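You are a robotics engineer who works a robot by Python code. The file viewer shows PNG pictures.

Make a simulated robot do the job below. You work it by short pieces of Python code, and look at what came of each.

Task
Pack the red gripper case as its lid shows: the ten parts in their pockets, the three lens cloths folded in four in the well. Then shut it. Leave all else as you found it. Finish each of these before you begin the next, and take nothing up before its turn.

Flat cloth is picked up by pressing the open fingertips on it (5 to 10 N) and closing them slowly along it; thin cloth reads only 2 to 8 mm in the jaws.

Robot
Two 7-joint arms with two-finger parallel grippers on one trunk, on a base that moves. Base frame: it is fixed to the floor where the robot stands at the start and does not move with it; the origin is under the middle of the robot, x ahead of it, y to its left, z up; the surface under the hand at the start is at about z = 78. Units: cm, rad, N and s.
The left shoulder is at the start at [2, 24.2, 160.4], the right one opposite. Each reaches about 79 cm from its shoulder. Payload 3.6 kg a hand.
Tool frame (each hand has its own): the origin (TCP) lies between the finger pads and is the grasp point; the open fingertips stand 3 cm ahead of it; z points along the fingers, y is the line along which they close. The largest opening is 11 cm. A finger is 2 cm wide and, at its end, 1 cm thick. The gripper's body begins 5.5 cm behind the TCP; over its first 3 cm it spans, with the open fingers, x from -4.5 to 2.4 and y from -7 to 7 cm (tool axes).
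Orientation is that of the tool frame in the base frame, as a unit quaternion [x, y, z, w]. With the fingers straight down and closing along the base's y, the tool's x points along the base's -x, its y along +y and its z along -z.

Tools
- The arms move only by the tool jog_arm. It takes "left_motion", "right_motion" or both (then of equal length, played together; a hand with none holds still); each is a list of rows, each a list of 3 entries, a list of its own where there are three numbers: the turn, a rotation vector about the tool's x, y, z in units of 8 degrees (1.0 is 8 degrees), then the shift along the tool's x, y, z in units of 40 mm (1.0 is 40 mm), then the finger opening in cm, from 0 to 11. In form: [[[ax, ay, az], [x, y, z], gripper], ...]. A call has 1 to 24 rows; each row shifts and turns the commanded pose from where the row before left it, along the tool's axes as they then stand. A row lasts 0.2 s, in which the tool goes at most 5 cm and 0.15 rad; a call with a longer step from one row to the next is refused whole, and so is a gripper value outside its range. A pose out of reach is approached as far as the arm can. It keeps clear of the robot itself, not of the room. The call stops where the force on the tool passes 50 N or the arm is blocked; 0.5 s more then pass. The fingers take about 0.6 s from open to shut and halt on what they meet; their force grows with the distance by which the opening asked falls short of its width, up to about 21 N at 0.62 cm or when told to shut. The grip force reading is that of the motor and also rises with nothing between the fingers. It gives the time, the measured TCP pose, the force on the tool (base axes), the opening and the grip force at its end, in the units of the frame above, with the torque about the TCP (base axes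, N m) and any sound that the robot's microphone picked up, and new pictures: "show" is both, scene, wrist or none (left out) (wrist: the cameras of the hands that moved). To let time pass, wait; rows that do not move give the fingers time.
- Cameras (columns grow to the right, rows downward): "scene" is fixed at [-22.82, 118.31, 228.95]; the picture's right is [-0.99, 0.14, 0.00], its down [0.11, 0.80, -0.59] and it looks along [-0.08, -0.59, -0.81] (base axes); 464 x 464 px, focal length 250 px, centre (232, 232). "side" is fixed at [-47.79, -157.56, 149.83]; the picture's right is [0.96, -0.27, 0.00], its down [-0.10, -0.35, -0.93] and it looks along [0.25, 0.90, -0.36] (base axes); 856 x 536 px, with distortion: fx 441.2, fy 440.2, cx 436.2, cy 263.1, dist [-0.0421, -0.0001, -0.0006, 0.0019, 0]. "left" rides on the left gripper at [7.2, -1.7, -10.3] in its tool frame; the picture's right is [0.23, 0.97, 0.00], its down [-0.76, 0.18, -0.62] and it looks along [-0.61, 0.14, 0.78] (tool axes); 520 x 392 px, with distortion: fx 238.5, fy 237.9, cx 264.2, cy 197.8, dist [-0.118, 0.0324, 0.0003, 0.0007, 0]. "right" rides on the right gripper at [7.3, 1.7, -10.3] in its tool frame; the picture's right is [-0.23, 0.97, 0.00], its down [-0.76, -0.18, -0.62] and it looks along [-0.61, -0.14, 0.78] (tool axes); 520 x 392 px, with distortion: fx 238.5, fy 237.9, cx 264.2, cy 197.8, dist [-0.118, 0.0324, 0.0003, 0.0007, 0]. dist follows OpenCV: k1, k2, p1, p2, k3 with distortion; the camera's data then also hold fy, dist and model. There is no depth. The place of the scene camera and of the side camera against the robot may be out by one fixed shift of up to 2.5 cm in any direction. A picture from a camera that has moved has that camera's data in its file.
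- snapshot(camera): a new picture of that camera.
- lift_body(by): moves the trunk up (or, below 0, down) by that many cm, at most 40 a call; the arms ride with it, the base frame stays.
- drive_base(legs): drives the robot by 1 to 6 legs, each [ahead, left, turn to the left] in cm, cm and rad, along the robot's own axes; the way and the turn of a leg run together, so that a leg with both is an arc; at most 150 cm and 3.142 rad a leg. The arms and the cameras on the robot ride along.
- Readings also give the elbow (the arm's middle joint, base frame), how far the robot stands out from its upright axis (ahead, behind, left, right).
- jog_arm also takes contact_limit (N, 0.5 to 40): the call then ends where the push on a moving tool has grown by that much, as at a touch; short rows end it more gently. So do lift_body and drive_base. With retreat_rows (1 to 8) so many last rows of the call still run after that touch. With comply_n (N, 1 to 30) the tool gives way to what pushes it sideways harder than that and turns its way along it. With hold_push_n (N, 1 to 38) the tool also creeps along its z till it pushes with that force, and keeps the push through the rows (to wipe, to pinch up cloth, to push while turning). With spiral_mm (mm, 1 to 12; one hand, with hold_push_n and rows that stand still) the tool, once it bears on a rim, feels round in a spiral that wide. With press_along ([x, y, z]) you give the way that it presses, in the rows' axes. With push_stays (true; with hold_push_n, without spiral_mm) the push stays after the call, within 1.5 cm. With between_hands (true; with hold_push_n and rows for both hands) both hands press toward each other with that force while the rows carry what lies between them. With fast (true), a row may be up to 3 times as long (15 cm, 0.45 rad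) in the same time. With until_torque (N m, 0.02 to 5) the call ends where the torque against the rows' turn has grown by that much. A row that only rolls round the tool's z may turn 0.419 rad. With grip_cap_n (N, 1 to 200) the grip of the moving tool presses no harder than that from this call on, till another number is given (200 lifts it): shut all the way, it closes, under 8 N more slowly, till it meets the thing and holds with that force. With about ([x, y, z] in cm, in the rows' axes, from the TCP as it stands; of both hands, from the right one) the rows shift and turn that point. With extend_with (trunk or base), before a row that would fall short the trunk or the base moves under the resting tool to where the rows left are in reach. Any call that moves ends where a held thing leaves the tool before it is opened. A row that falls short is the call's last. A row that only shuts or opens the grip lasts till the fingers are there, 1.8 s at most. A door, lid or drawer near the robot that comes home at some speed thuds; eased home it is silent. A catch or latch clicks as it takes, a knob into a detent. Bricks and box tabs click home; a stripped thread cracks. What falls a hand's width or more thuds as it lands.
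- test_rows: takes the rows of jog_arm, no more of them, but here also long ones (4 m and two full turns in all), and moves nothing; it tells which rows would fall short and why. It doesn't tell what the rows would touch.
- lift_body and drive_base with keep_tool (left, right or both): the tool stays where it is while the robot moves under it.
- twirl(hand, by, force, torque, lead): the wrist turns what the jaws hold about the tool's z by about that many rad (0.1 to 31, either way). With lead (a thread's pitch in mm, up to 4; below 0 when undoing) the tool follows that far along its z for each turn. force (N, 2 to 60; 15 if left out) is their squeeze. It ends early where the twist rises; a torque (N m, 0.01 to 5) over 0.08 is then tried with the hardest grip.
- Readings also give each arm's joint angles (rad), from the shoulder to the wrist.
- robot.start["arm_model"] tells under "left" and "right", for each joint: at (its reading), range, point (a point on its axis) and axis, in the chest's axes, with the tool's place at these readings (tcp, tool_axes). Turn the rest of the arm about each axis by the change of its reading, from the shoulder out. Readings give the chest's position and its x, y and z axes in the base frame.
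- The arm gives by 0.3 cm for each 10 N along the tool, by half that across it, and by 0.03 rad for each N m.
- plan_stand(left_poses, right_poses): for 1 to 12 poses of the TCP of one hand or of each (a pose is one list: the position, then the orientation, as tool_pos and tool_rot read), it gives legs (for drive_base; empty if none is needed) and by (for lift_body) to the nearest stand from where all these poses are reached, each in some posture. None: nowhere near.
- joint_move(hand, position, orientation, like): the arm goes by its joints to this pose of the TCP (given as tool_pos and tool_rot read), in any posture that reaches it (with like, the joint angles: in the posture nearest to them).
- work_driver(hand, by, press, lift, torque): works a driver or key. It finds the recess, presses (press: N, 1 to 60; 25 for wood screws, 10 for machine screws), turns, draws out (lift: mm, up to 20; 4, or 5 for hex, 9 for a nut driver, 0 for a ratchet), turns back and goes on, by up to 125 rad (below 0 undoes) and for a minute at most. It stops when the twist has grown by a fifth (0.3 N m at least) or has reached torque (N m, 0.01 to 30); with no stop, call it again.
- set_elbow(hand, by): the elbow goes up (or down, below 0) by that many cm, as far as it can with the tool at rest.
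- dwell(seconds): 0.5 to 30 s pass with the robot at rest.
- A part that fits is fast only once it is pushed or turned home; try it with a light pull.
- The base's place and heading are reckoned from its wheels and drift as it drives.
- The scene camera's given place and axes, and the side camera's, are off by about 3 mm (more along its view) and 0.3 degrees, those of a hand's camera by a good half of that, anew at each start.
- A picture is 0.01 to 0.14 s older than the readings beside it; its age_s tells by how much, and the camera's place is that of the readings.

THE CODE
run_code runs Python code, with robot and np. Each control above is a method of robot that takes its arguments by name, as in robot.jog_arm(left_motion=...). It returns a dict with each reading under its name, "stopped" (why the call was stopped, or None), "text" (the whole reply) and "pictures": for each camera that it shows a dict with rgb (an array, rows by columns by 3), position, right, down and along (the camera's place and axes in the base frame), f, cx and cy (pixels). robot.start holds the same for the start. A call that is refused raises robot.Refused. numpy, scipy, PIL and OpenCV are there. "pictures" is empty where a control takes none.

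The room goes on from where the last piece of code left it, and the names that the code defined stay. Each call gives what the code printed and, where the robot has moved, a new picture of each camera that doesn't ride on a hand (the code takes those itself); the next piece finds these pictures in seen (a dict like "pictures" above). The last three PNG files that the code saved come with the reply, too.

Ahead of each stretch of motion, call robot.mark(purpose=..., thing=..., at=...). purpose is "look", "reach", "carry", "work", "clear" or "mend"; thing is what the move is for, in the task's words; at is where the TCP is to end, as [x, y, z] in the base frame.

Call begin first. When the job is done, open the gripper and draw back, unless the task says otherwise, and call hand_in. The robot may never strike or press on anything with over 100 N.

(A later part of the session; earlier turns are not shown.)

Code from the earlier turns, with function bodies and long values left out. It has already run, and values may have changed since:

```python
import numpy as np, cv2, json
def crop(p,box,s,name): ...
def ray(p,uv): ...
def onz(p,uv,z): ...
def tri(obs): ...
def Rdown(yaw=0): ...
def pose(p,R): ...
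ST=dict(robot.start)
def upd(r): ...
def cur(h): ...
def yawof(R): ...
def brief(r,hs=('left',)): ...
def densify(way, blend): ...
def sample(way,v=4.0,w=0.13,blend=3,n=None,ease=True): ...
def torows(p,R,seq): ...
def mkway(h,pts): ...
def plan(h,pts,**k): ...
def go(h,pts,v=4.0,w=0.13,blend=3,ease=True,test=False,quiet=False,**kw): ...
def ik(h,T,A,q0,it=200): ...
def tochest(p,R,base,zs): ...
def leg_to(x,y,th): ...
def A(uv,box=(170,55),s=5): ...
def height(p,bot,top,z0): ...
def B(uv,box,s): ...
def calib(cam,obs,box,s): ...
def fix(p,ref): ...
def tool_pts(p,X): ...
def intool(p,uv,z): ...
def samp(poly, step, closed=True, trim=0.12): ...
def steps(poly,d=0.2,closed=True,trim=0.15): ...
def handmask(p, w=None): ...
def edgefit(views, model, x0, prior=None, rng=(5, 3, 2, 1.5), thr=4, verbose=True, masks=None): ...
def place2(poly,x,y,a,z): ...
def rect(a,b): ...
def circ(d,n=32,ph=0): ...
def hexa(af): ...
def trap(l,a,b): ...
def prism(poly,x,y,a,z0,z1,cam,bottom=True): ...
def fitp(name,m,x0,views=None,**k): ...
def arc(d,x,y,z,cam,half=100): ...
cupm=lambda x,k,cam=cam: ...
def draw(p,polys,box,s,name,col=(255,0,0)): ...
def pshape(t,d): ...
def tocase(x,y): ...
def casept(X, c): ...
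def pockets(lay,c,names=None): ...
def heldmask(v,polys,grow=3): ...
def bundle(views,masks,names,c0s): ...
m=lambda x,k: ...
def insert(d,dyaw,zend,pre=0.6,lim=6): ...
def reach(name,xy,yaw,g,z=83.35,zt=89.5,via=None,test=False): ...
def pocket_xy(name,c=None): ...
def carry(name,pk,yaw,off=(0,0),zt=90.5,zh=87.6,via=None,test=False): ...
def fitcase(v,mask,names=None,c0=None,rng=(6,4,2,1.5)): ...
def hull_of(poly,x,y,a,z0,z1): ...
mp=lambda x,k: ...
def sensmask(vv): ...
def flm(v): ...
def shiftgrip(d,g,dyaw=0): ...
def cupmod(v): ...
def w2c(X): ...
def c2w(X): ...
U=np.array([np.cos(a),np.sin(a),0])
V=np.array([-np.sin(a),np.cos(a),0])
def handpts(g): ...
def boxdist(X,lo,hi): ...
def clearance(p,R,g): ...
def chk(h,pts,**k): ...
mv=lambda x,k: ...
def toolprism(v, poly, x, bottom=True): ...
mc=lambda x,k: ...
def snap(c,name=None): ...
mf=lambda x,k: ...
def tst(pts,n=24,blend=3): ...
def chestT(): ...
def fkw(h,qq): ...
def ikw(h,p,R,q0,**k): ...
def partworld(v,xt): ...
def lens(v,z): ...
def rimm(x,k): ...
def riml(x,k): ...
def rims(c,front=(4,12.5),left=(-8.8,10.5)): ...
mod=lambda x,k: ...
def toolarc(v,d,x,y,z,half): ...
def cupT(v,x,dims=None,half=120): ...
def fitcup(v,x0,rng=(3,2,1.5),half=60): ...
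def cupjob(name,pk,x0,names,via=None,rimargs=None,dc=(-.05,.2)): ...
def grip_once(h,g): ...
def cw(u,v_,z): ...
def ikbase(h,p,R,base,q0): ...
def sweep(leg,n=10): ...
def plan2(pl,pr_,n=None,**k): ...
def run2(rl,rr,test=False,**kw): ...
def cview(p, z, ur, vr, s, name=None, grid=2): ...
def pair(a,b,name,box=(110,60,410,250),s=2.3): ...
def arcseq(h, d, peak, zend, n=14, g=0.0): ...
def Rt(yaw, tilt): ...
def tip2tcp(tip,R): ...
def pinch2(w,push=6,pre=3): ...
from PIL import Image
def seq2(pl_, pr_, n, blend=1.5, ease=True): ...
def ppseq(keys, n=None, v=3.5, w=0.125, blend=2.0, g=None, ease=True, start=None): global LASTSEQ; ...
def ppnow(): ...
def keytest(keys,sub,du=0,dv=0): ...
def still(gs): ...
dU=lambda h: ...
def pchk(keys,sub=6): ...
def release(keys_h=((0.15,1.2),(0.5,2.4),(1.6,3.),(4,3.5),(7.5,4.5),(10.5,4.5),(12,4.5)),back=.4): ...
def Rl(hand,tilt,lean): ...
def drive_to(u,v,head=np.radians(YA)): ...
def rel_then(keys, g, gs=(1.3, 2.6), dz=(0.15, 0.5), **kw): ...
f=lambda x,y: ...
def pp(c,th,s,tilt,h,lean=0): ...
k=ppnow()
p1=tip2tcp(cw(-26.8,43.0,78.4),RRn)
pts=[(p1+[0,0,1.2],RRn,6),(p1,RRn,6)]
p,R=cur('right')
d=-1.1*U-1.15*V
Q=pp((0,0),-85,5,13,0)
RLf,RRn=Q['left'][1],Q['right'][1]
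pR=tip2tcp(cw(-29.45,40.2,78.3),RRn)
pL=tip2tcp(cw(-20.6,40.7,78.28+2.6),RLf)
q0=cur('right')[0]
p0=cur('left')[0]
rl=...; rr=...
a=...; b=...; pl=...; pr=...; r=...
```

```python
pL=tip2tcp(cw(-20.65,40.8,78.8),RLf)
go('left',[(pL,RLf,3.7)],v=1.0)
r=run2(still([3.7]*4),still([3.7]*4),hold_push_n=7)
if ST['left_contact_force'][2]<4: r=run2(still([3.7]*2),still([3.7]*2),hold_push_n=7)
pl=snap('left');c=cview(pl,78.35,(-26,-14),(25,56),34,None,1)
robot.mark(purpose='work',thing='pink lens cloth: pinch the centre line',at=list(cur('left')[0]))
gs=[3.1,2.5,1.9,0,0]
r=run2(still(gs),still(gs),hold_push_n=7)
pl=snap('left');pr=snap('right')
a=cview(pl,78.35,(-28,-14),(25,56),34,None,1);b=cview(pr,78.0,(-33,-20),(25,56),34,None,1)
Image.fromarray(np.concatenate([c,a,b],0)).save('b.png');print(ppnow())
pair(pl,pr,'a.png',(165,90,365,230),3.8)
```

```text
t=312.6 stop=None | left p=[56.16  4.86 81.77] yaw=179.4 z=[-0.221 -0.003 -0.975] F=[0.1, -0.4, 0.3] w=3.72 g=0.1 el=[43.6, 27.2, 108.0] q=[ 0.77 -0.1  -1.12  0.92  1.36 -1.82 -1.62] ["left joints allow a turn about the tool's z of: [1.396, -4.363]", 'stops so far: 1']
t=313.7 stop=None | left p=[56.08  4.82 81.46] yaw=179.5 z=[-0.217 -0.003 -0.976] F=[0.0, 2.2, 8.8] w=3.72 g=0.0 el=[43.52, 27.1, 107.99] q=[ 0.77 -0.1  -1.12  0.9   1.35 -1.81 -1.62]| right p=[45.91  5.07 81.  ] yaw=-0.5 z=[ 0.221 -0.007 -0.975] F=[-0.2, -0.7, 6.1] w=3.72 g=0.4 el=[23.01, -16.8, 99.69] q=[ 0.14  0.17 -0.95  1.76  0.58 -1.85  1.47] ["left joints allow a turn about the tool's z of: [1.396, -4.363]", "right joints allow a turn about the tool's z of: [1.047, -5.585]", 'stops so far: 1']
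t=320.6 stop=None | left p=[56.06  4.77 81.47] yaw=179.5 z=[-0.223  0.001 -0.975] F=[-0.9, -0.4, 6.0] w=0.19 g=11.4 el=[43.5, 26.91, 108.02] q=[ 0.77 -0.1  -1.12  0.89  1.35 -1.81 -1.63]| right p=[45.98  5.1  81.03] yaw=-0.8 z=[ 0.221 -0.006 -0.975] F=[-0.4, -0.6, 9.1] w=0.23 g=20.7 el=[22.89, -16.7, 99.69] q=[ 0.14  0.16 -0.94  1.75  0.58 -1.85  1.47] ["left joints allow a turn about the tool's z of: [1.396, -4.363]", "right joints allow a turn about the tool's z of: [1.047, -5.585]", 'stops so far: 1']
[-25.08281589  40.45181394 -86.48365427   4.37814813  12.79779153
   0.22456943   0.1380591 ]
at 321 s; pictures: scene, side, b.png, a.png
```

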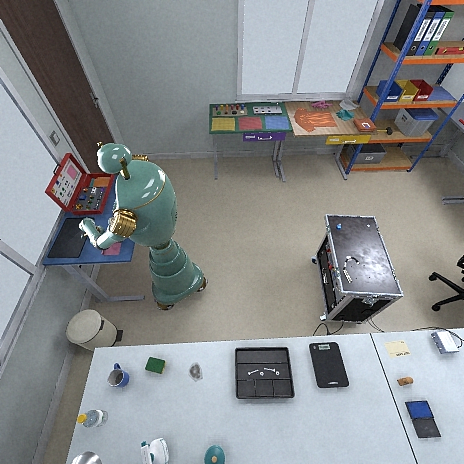

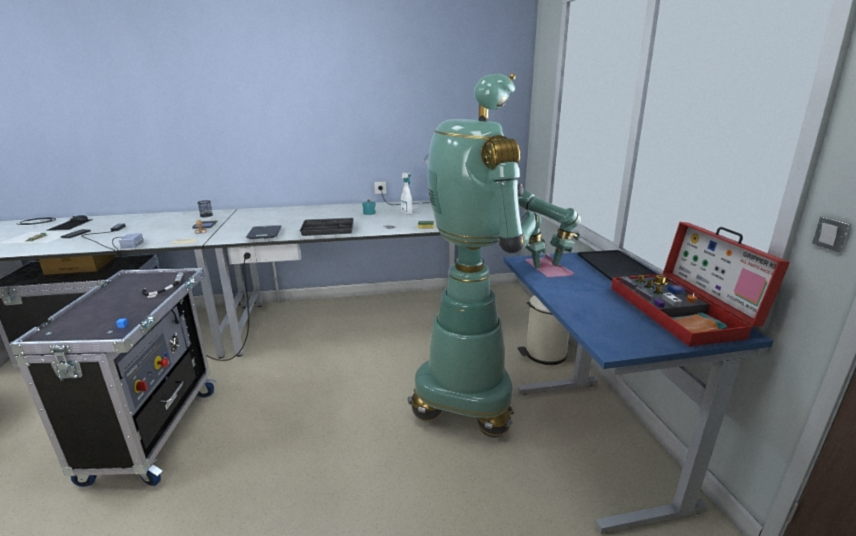

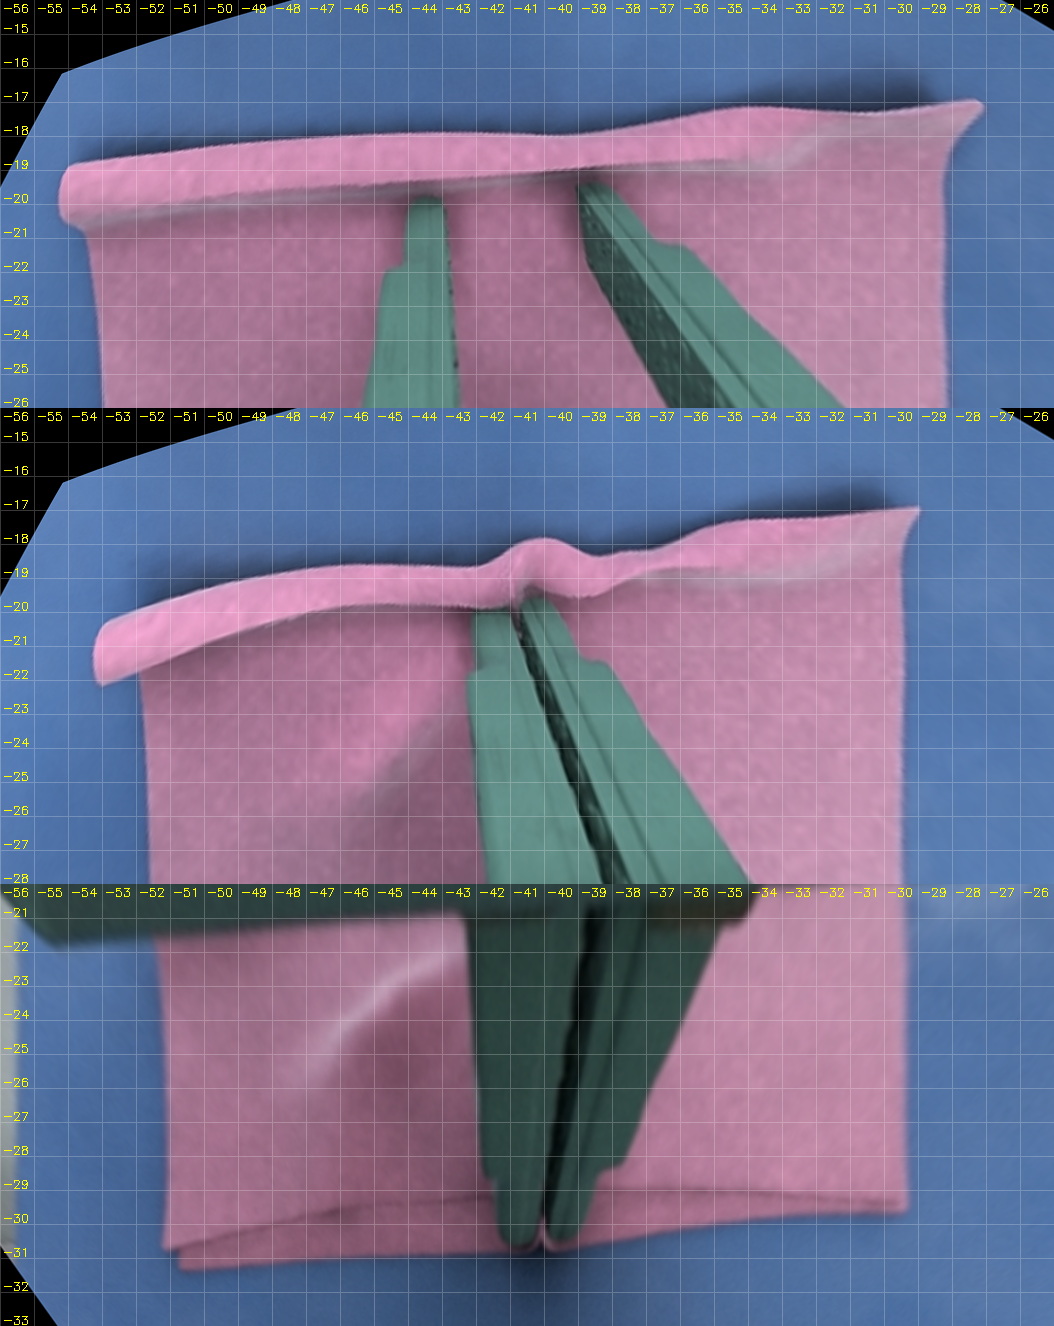

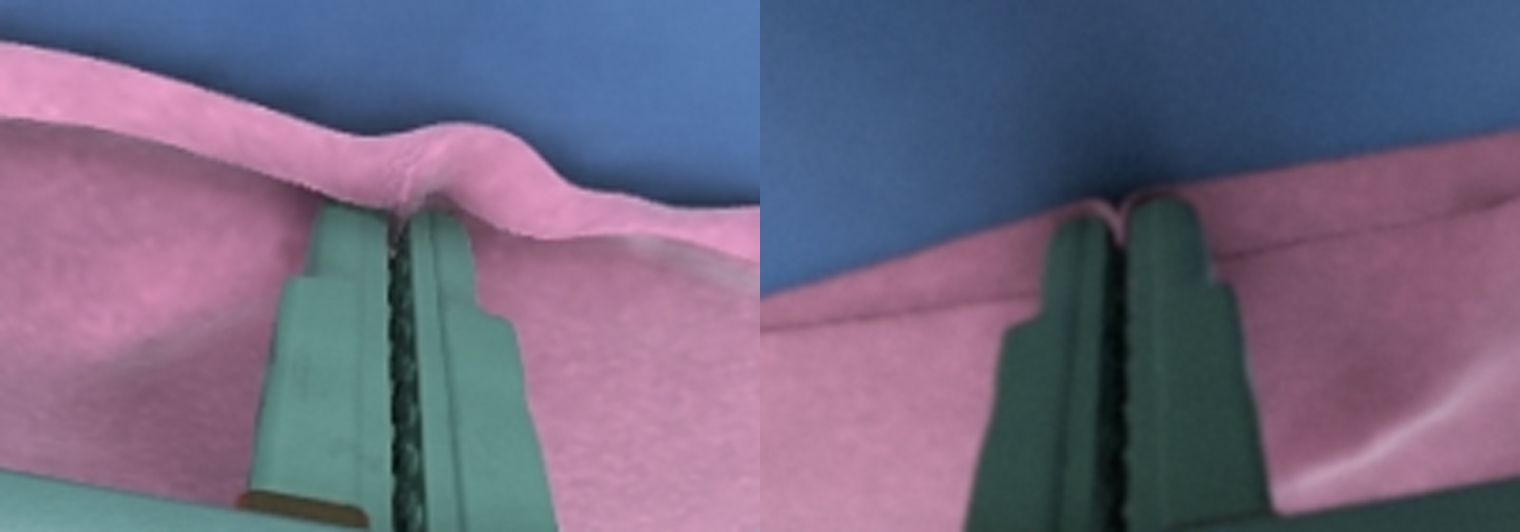

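```python
k=ppnow();s=k[3]-.05
rl,rr=ppseq([[k[0]+.6,k[1],k[2],s,k[4],11.5,k[6]],[k[0]+1.6,k[1]+.3,-68,s,k[4],14,0],[-22.5,43,0,s,k[4],14,0]],v=2.4,w=.135,g=[0,0,0],blend=2)
if run2(rl,rr,test=True):
    robot.mark(purpose='work',thing='pink lens cloth: second fold',at=list(pp((-22.5,43),0,s,k[4],14)['left'][0]))
    r=run2(rl,rr)
pl=snap('left');pr=snap('right')
Image.fromarray(np.concatenate([pl['rgb'],pr['rgb']],1)).resize((1560,588),Image.LANCZOS).save('a.png');crop(snap('side'),(500,205,610,295),9,'c.png');print(ppnow())
```

```text
18 every row is in reach
t=324.7 stop=None | left p=[54.34 12.26 94.93] yaw=-95.7 z=[-0.024 -0.222 -0.975] F=[0.0, -0.3, -0.1] w=0.19 g=11.3 el=[43.19, 42.5, 107.81] q=[ 0.71  0.39 -1.04  1.88  1.54 -2.    0.23]| right p=[53.41  2.18 94.48] yaw=84.3 z=[ 0.018  0.22  -0.975] F=[0.4, 0.7, 0.0] w=0.23 g=21.3 el=[32.21, -19.3, 102.79] q=[ 0.45  0.21 -0.7   1.88  1.48 -2.36  0.2 ] ["left joints allow a turn about the tool's z of: [3.142, -2.793]", "right joints allow a turn about the tool's z of: [2.793, -3.142]", 'stops so far: 1']
[-22.46813957  43.00493189   0.29684742   4.3948096   12.83819603
  13.68001129  -0.16151756]
at 325 s; pictures: scene, side, a.png, c.png
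```

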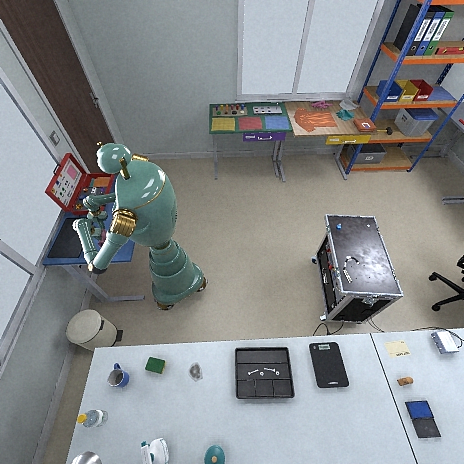

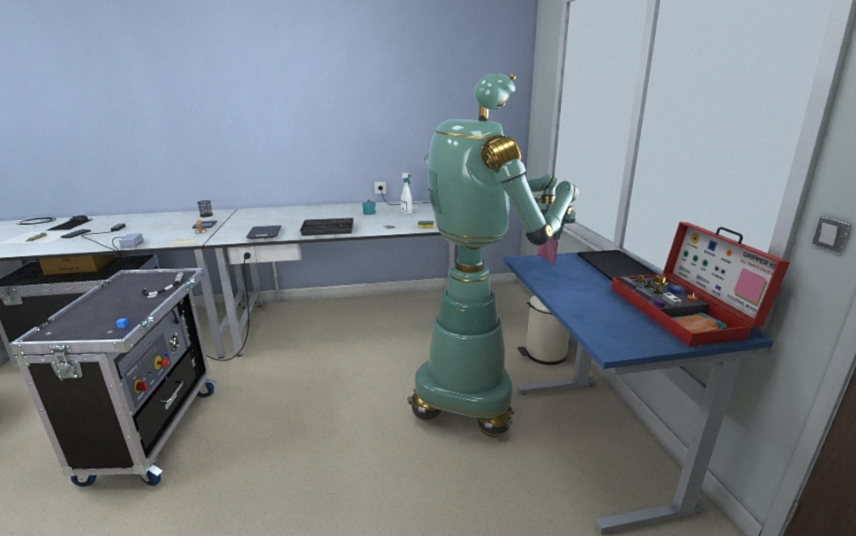

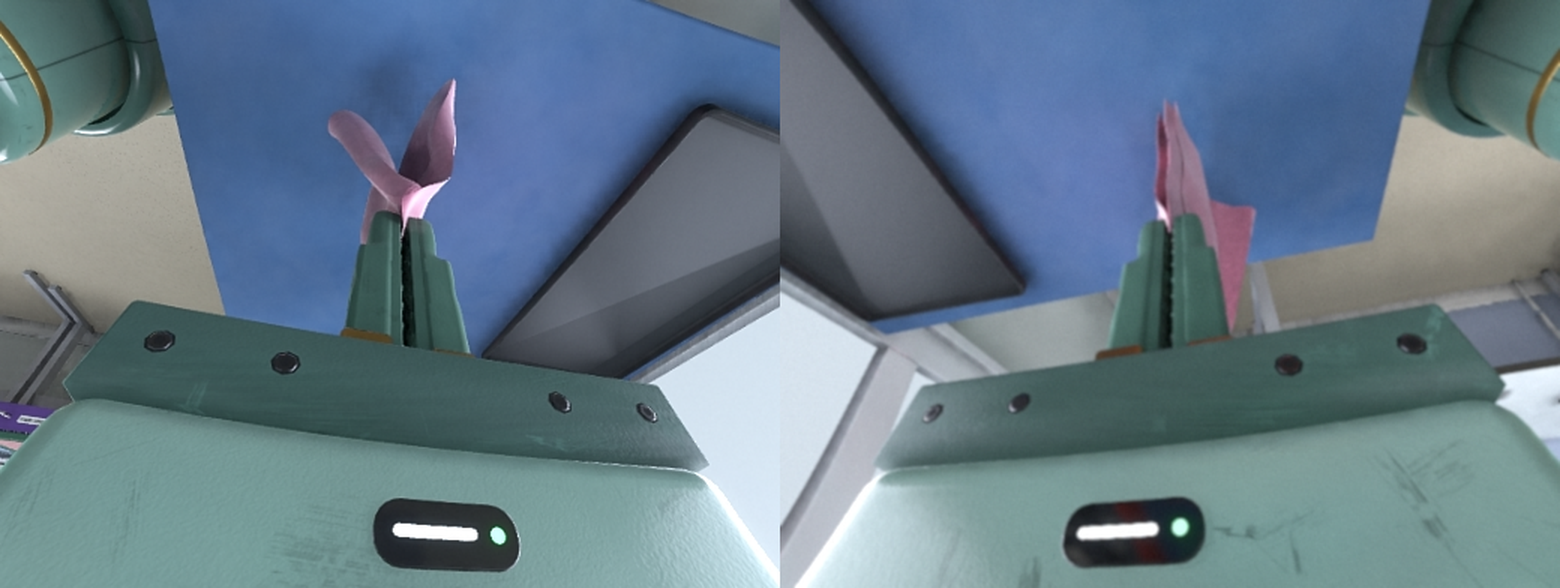

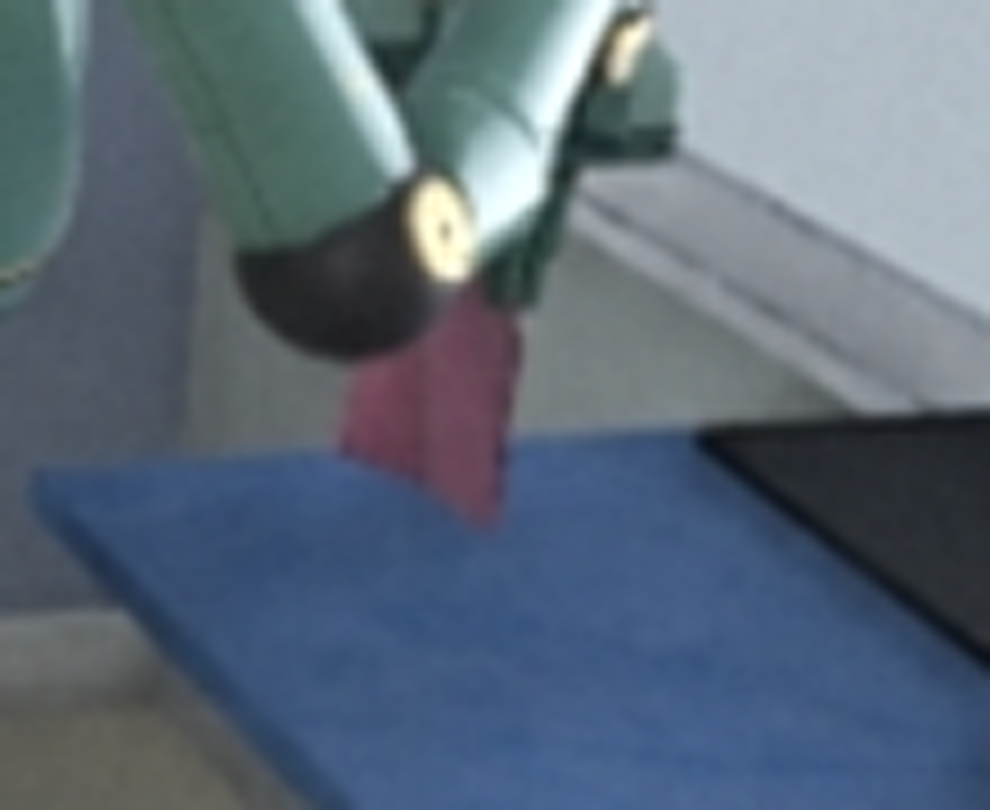

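```python
robot.mark(purpose='carry',thing='pink lens cloth',at=list(pp((6,-21),0,4.35,13,4,20)['left'][0]))
drive_to(-54.4,-19.6,-0.09)
pl=snap('left');pr=snap('right')
Image.fromarray(np.concatenate([pl['rgb'],pr['rgb']],1)).resize((1560,588),Image.LANCZOS).save('a.png')
a=cview(pl,82.95,(-14,14),(-34,-8),27,None,2);b=cview(pr,82.7,(-14,14),(-34,-8),27,None,2)
Image.fromarray(np.concatenate([a,b],1)).save('b.png')
print([np.round(w2c(onz(pl,f(453,80),z))[0]-np.r_[ppnow()[:2],0],1) for z in(80.5,81.5,82.5)],[np.round(w2c(onz(pr,f(1170-780,102),z))[0]-np.r_[ppnow()[:2],0],1) for z in(80,81)])
```

```text
[ 4.6190e+00 -6.2694e+01 -3.0000e-03] None [15.8, -52.33, -0.095] [-54.597088   -19.94381564   0.        ] [-17.412992   -20.24254213  -0.21019269   4.38458419  12.92848133
  13.70606739  -0.17055915] ['stops so far: 1']
[array([ 2.1,  7.4, 80.5]), array([ 1.9,  7.7, 81.5]), array([ 1.7,  8. , 82.5])] [array([-0.6, -5.3, 80. ]), array([-0.6, -5.7, 81. ])]
at 329 s; pictures: scene, side, a.png, b.png
```

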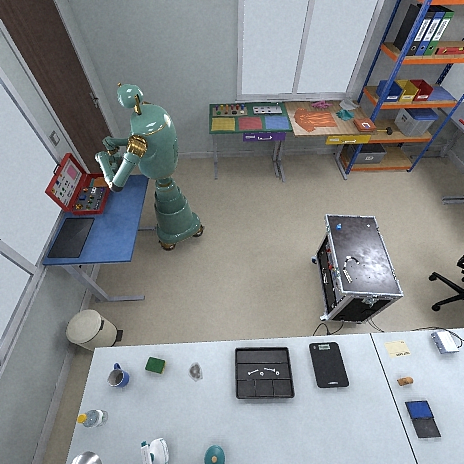

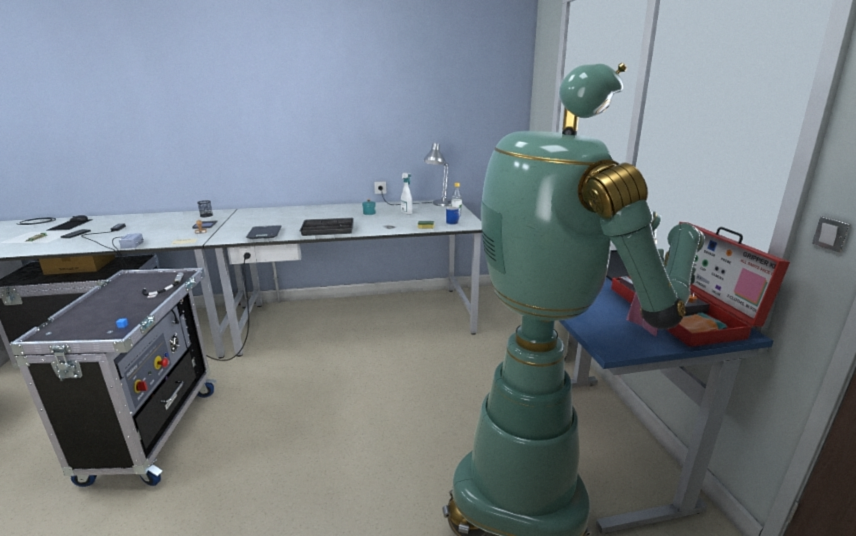

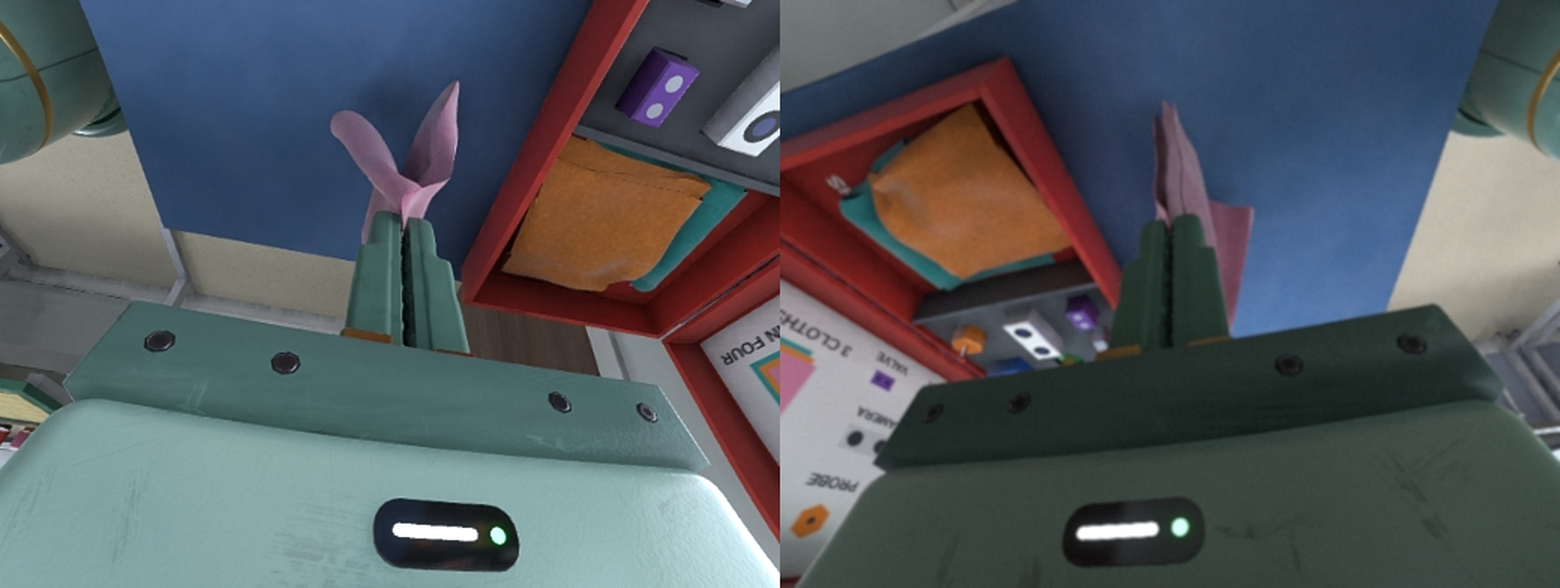

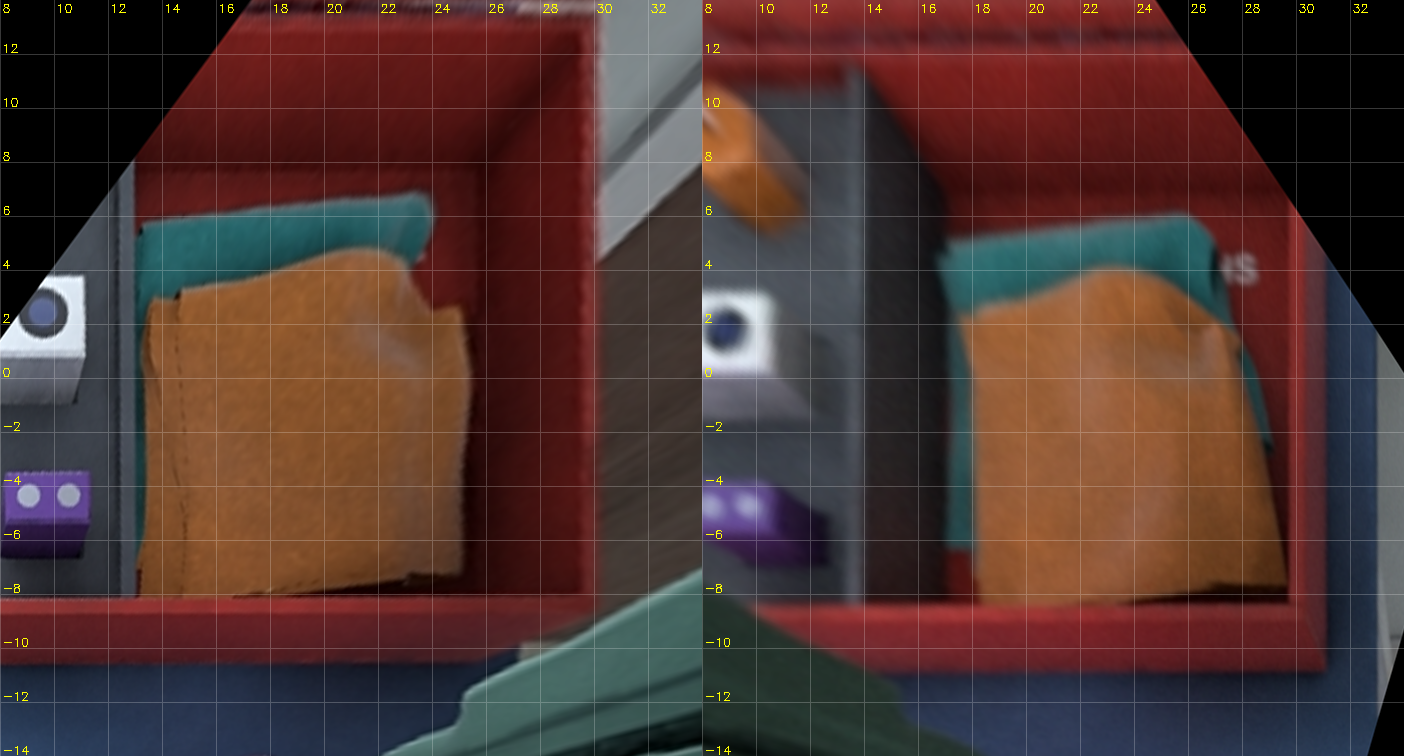

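```python
keys=[[-9,-22.1,0,4.35,13,12.2,8],[1.0,-22.1,0,4.35,13,10.6,18],[8.3,-22.1,0,4.35,13,4.2,24]]
pchk([np.array(k)-[.7,-.3,0,0,0,0,0] for k in keys]);pchk([np.array(k)-[1.2,0,0,0,0,0,0] for k in keys])
rl,rr=ppseq(keys,v=2.0,blend=2.5,g=[0,0,0])
if run2(rl,rr,test=True):
    r=run2(rl,rr)
    pl=snap('left');pr=snap('right')
    Image.fromarray(np.concatenate([pl['rgb'],pr['rgb']],1)).resize((1560,588),Image.LANCZOS).save('a.png')
    crop(snap('side'),(650,280,770,370),9,'c.png');print(ppnow())
```

```text
lid, walls, parts: [array([9. , 5.5, 5.8]), array([2.2, 2.1, 2. ])]
lid, walls, parts: [array([9. , 5.4, 6. ]), array([2.8, 1.8, 2.2])]
16 every row is in reach
t=332.7 stop=None | left p=[ 77.47 -55.56  85.14] yaw=-101.0 z=[ 0.374 -0.261 -0.89 ] F=[0.2, -0.2, -0.2] w=0.19 g=11.2 el=[47.3, -37.9, 114.09] q=[ 1.01 -0.14 -0.98  0.38  0.99 -0.87 -0.92]| right p=[ 76.53 -65.61  84.82] yaw=89.9 z=[ 0.418  0.181 -0.89 ] F=[0.2, 0.2, 0.2] w=0.23 g=21.2 el=[42.09, -76.41, 110.99] q=[ 0.88 -0.03 -0.71  0.61  0.82 -1.01 -0.96] ["left joints allow a turn about the tool's z of: [2.094, -4.014]", "right joints allow a turn about the tool's z of: [4.363, -2.094]", 'stops so far: 1']
[  8.30830206 -22.24435279   0.2688932    4.38060521  12.83287699
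   4.20968981  24.08913336]
at 333 s; pictures: scene, side, a.png, c.png
```

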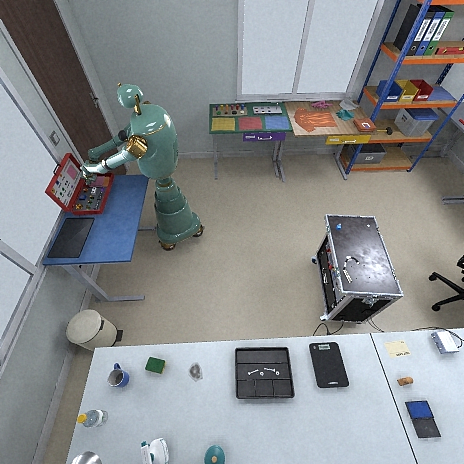

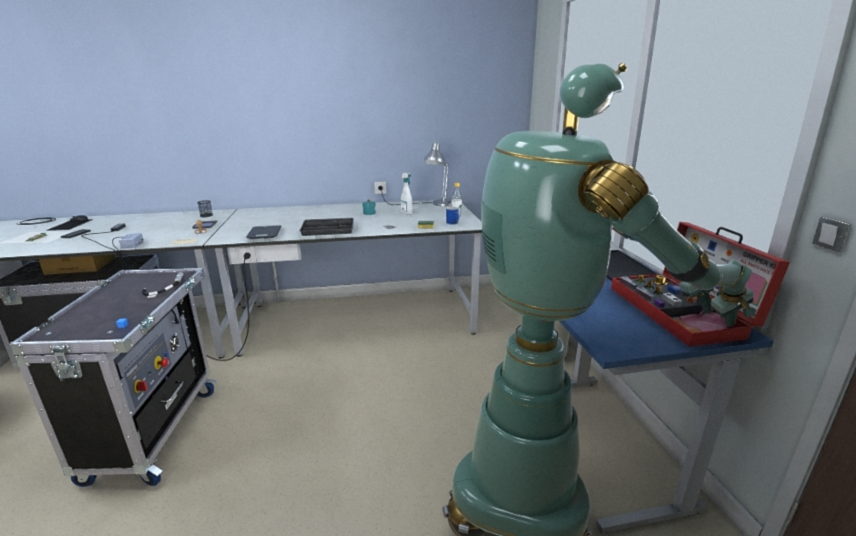

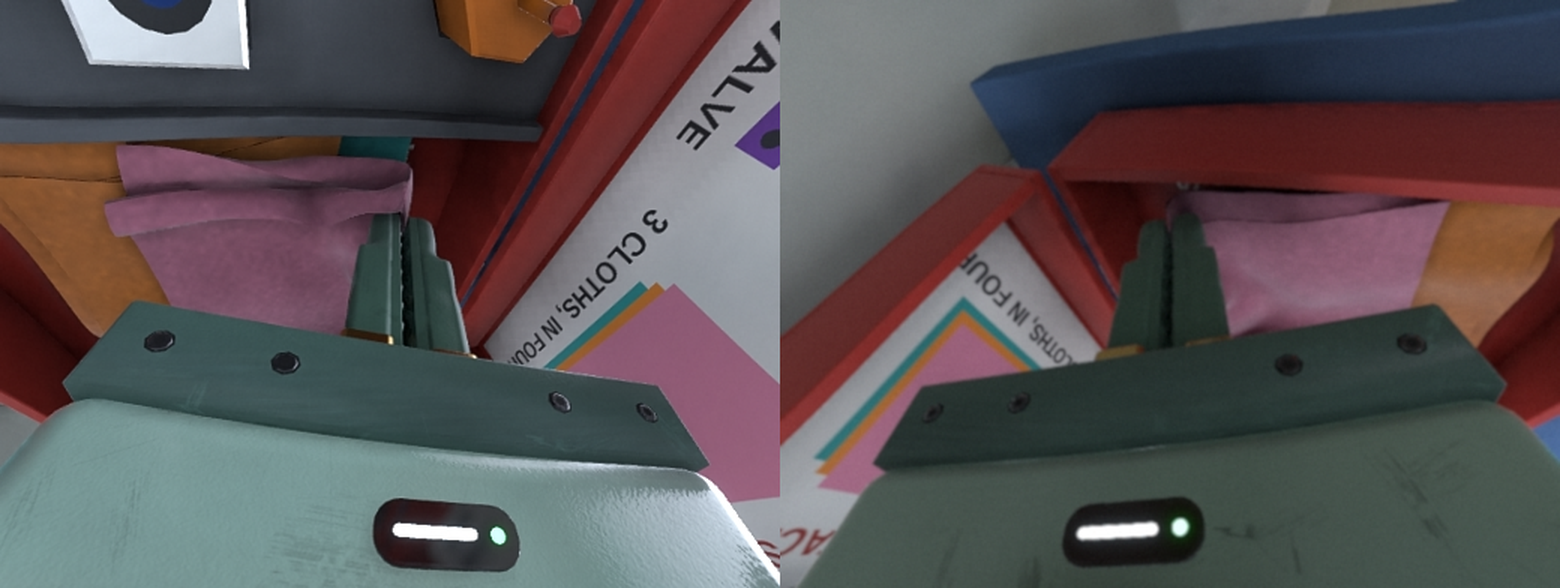

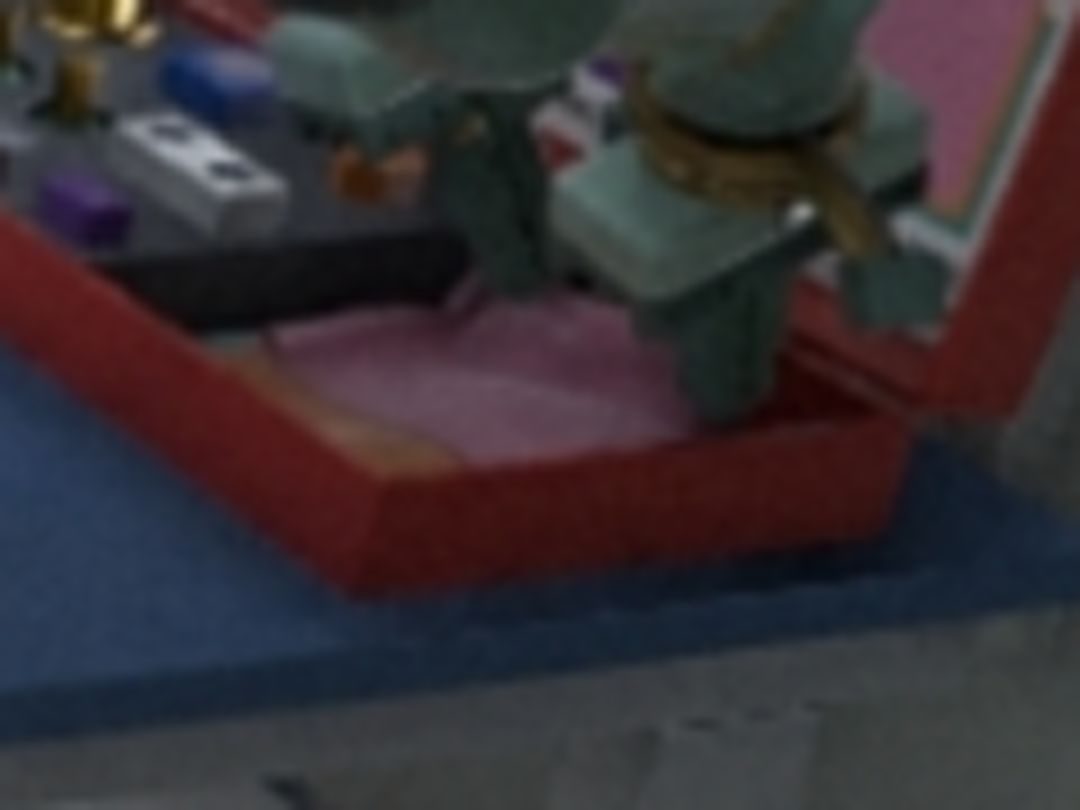

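```python
k=ppnow()
rl,rr=rel_then([[7.4,-22.1,0,4.5,13,7.5,22],[1,-21.5,0,6,10,13.5,14]],[2.8,3],gs=(1.2,2.4),dz=(.1,.35),v=2.6)
if run2(rl,rr,test=True):
    robot.mark(purpose='clear',thing='pink lens cloth',at=list(pp((1,-21.5),0,6,10,13.5,14)['left'][0]))
    r=run2(rl,rr)
    pl=snap('left','pL_well');pr=snap('right','pR_well')
    Image.fromarray(np.concatenate([pl['rgb'],pr['rgb']],1)).resize((1560,588),Image.LANCZOS).save('a.png')
    a=cview(pl,80.8,(-12,14),(-32,-10),32,None,2);b=cview(pr,80.5,(-12,14),(-32,-10),32,None,2)
    Image.fromarray(np.concatenate([a,b],1)).save('b.png')
    crop(snap('side'),(650,280,770,370),9,'c.png');print(ppnow())
```

```text
8 every row is in reach
t=334.9 stop=None | left p=[ 70.95 -52.58  94.68] yaw=-98.0 z=[ 0.219 -0.199 -0.955] F=[-0.1, -0.5, 0.0] w=2.81 g=0.1 el=[46.71, -27.9, 111.0] q=[ 0.9   0.17 -0.92  1.26  1.2  -1.69 -0.3 ]| right p=[ 69.69 -65.7   94.25] yaw=86.7 z=[ 0.254  0.151 -0.955] F=[0.5, -0.1, 0.1] w=2.81 g=0.0 el=[38.81, -80.5, 107.79] q=[ 0.74  0.11 -0.61  1.31  1.06 -1.84 -0.43] ["left joints allow a turn about the tool's z of: [2.793, -3.665]", "right joints allow a turn about the tool's z of: [2.443, -2.618]", 'stops so far: 1']
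[  1.0392403  -21.4523124    0.07402874   6.0624661   10.13134522
  13.49921385  13.97661868]
at 335 s; pictures: scene, side, a.png, b.png, c.png
```

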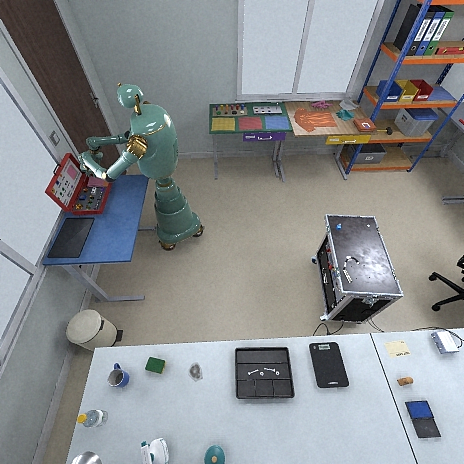

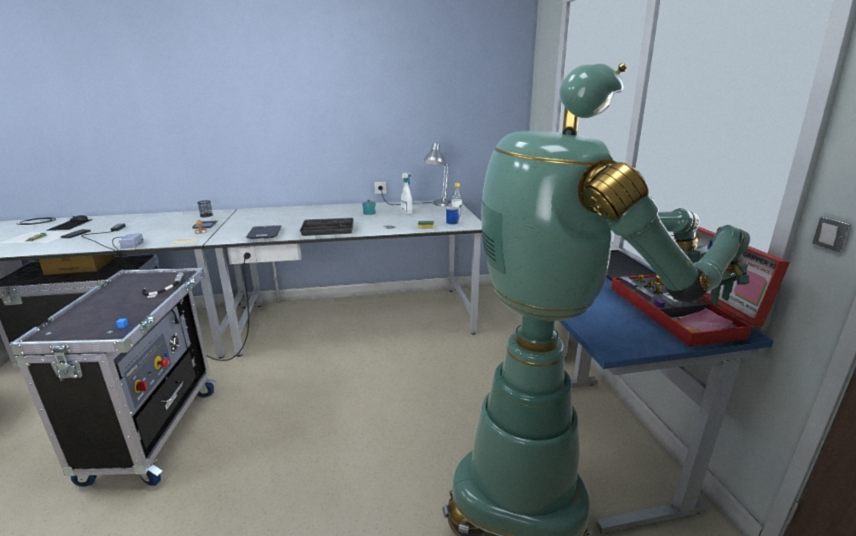

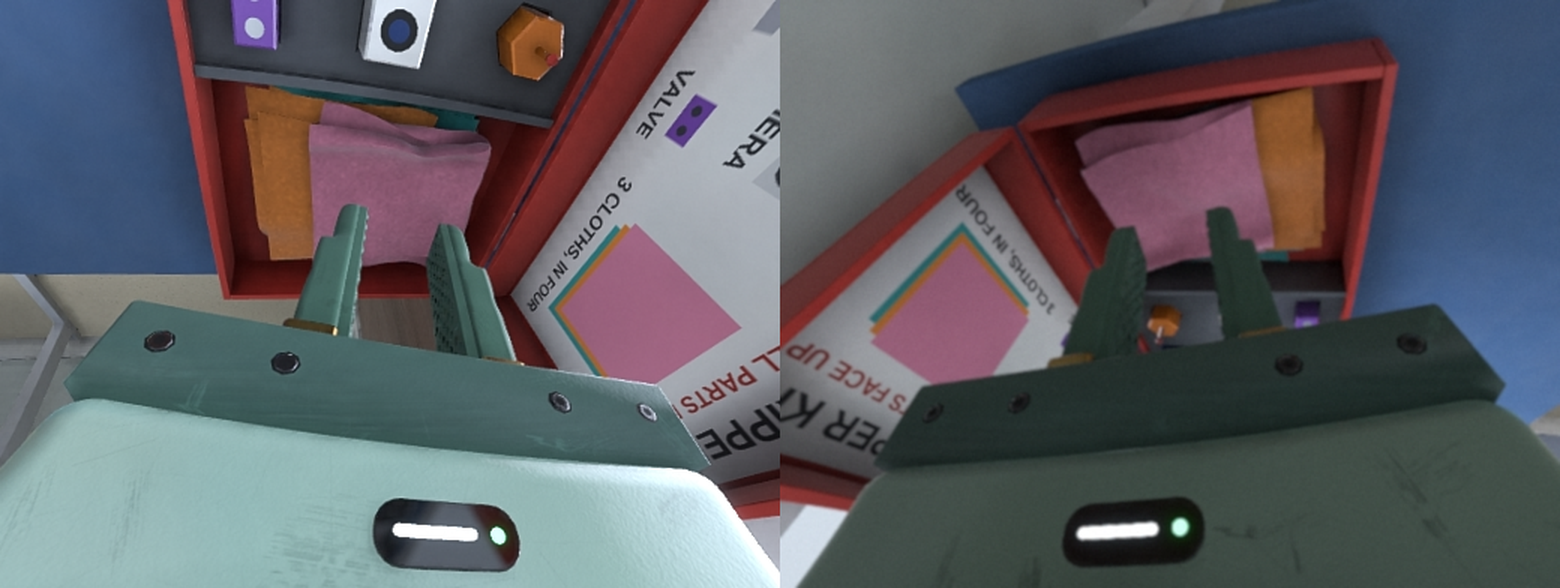

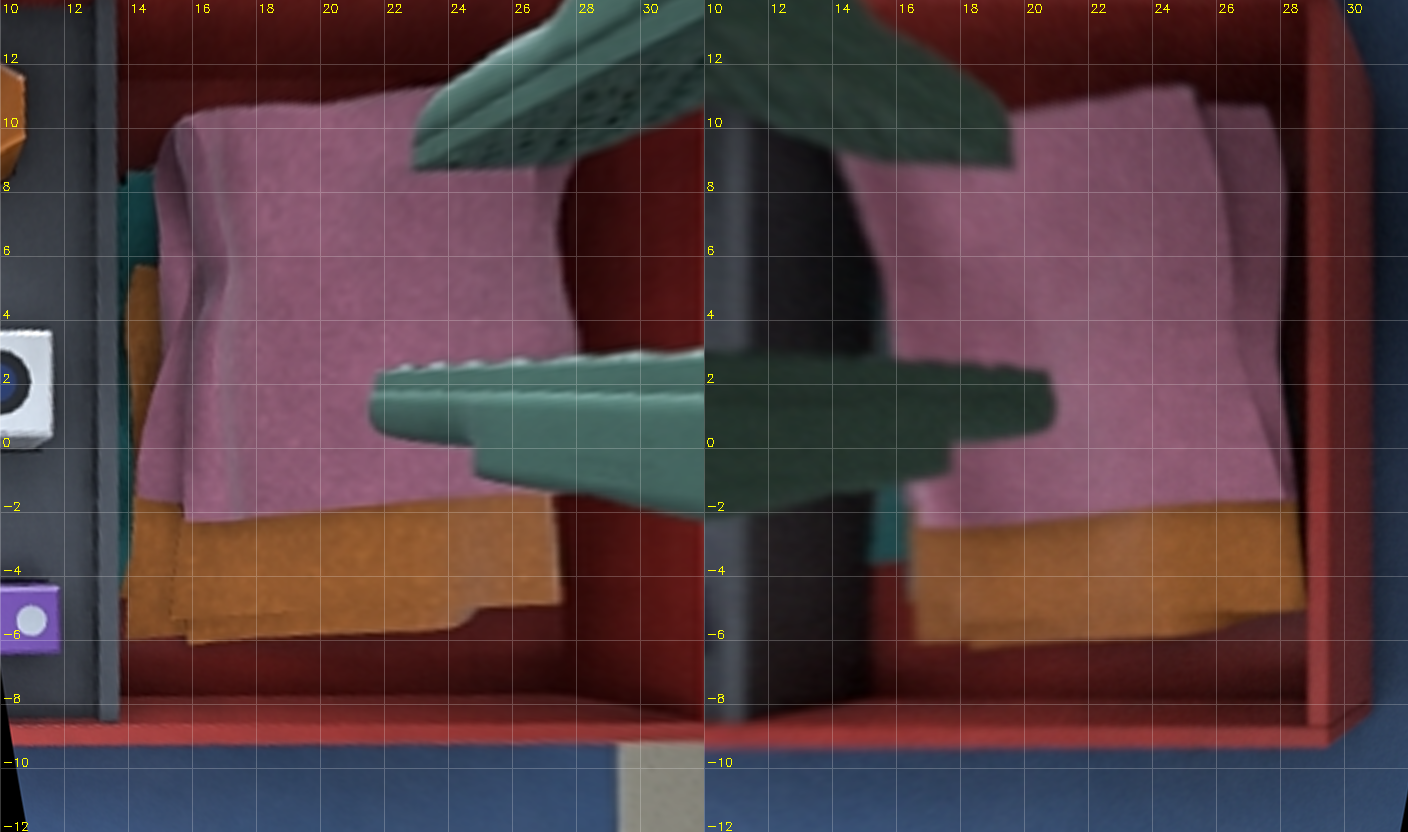

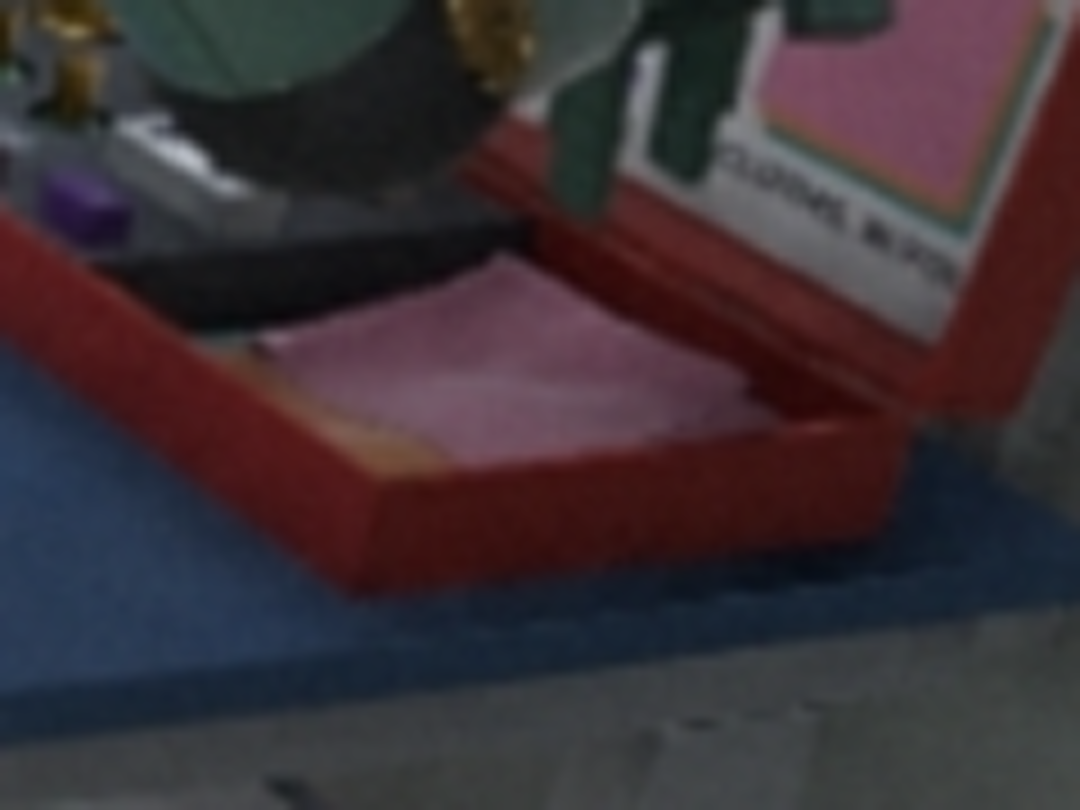

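```python
ps=snap('side');crop(ps,(660,215,800,350),8,'c.png')
crop(pl,(190,40,350,200),6,'a.png');crop(pr,(170,40,370,200),6,'b.png')
bx=(650,280,770,370)
def onu(p,uv,u0):
    v=ray(p,uv)[0];o=p['position'];t=(u0-w2c(o)[0])/(v@U);return w2c(o+v*t)
def onv(p,uv,v0):
    v=ray(p,uv)[0];o=p['position'];t=(v0-w2c(o)[1])/(v@V);return w2c(o+v*t)
print('pink back-left top',onv(ps,B((503,256),bx,9),-15.6),'divider back top',onv(ps,B((520,220),bx,9),-13.0))
print('pink back-right top',onv(ps,B((742,375),bx,9),-26.3),'rim back right',onv(ps,B((910,415),bx,9),-30.3))
```

```text
pink back-left top [  7.52396366 -15.6         82.62074152] divider back top [ 10.48483807 -13.          82.59669982]
pink back-right top [  8.31327175 -26.3         83.11899243] rim back right [ 11.54345727 -30.3         83.31971061]
at 335 s; pictures: c.png, a.png, b.png
```

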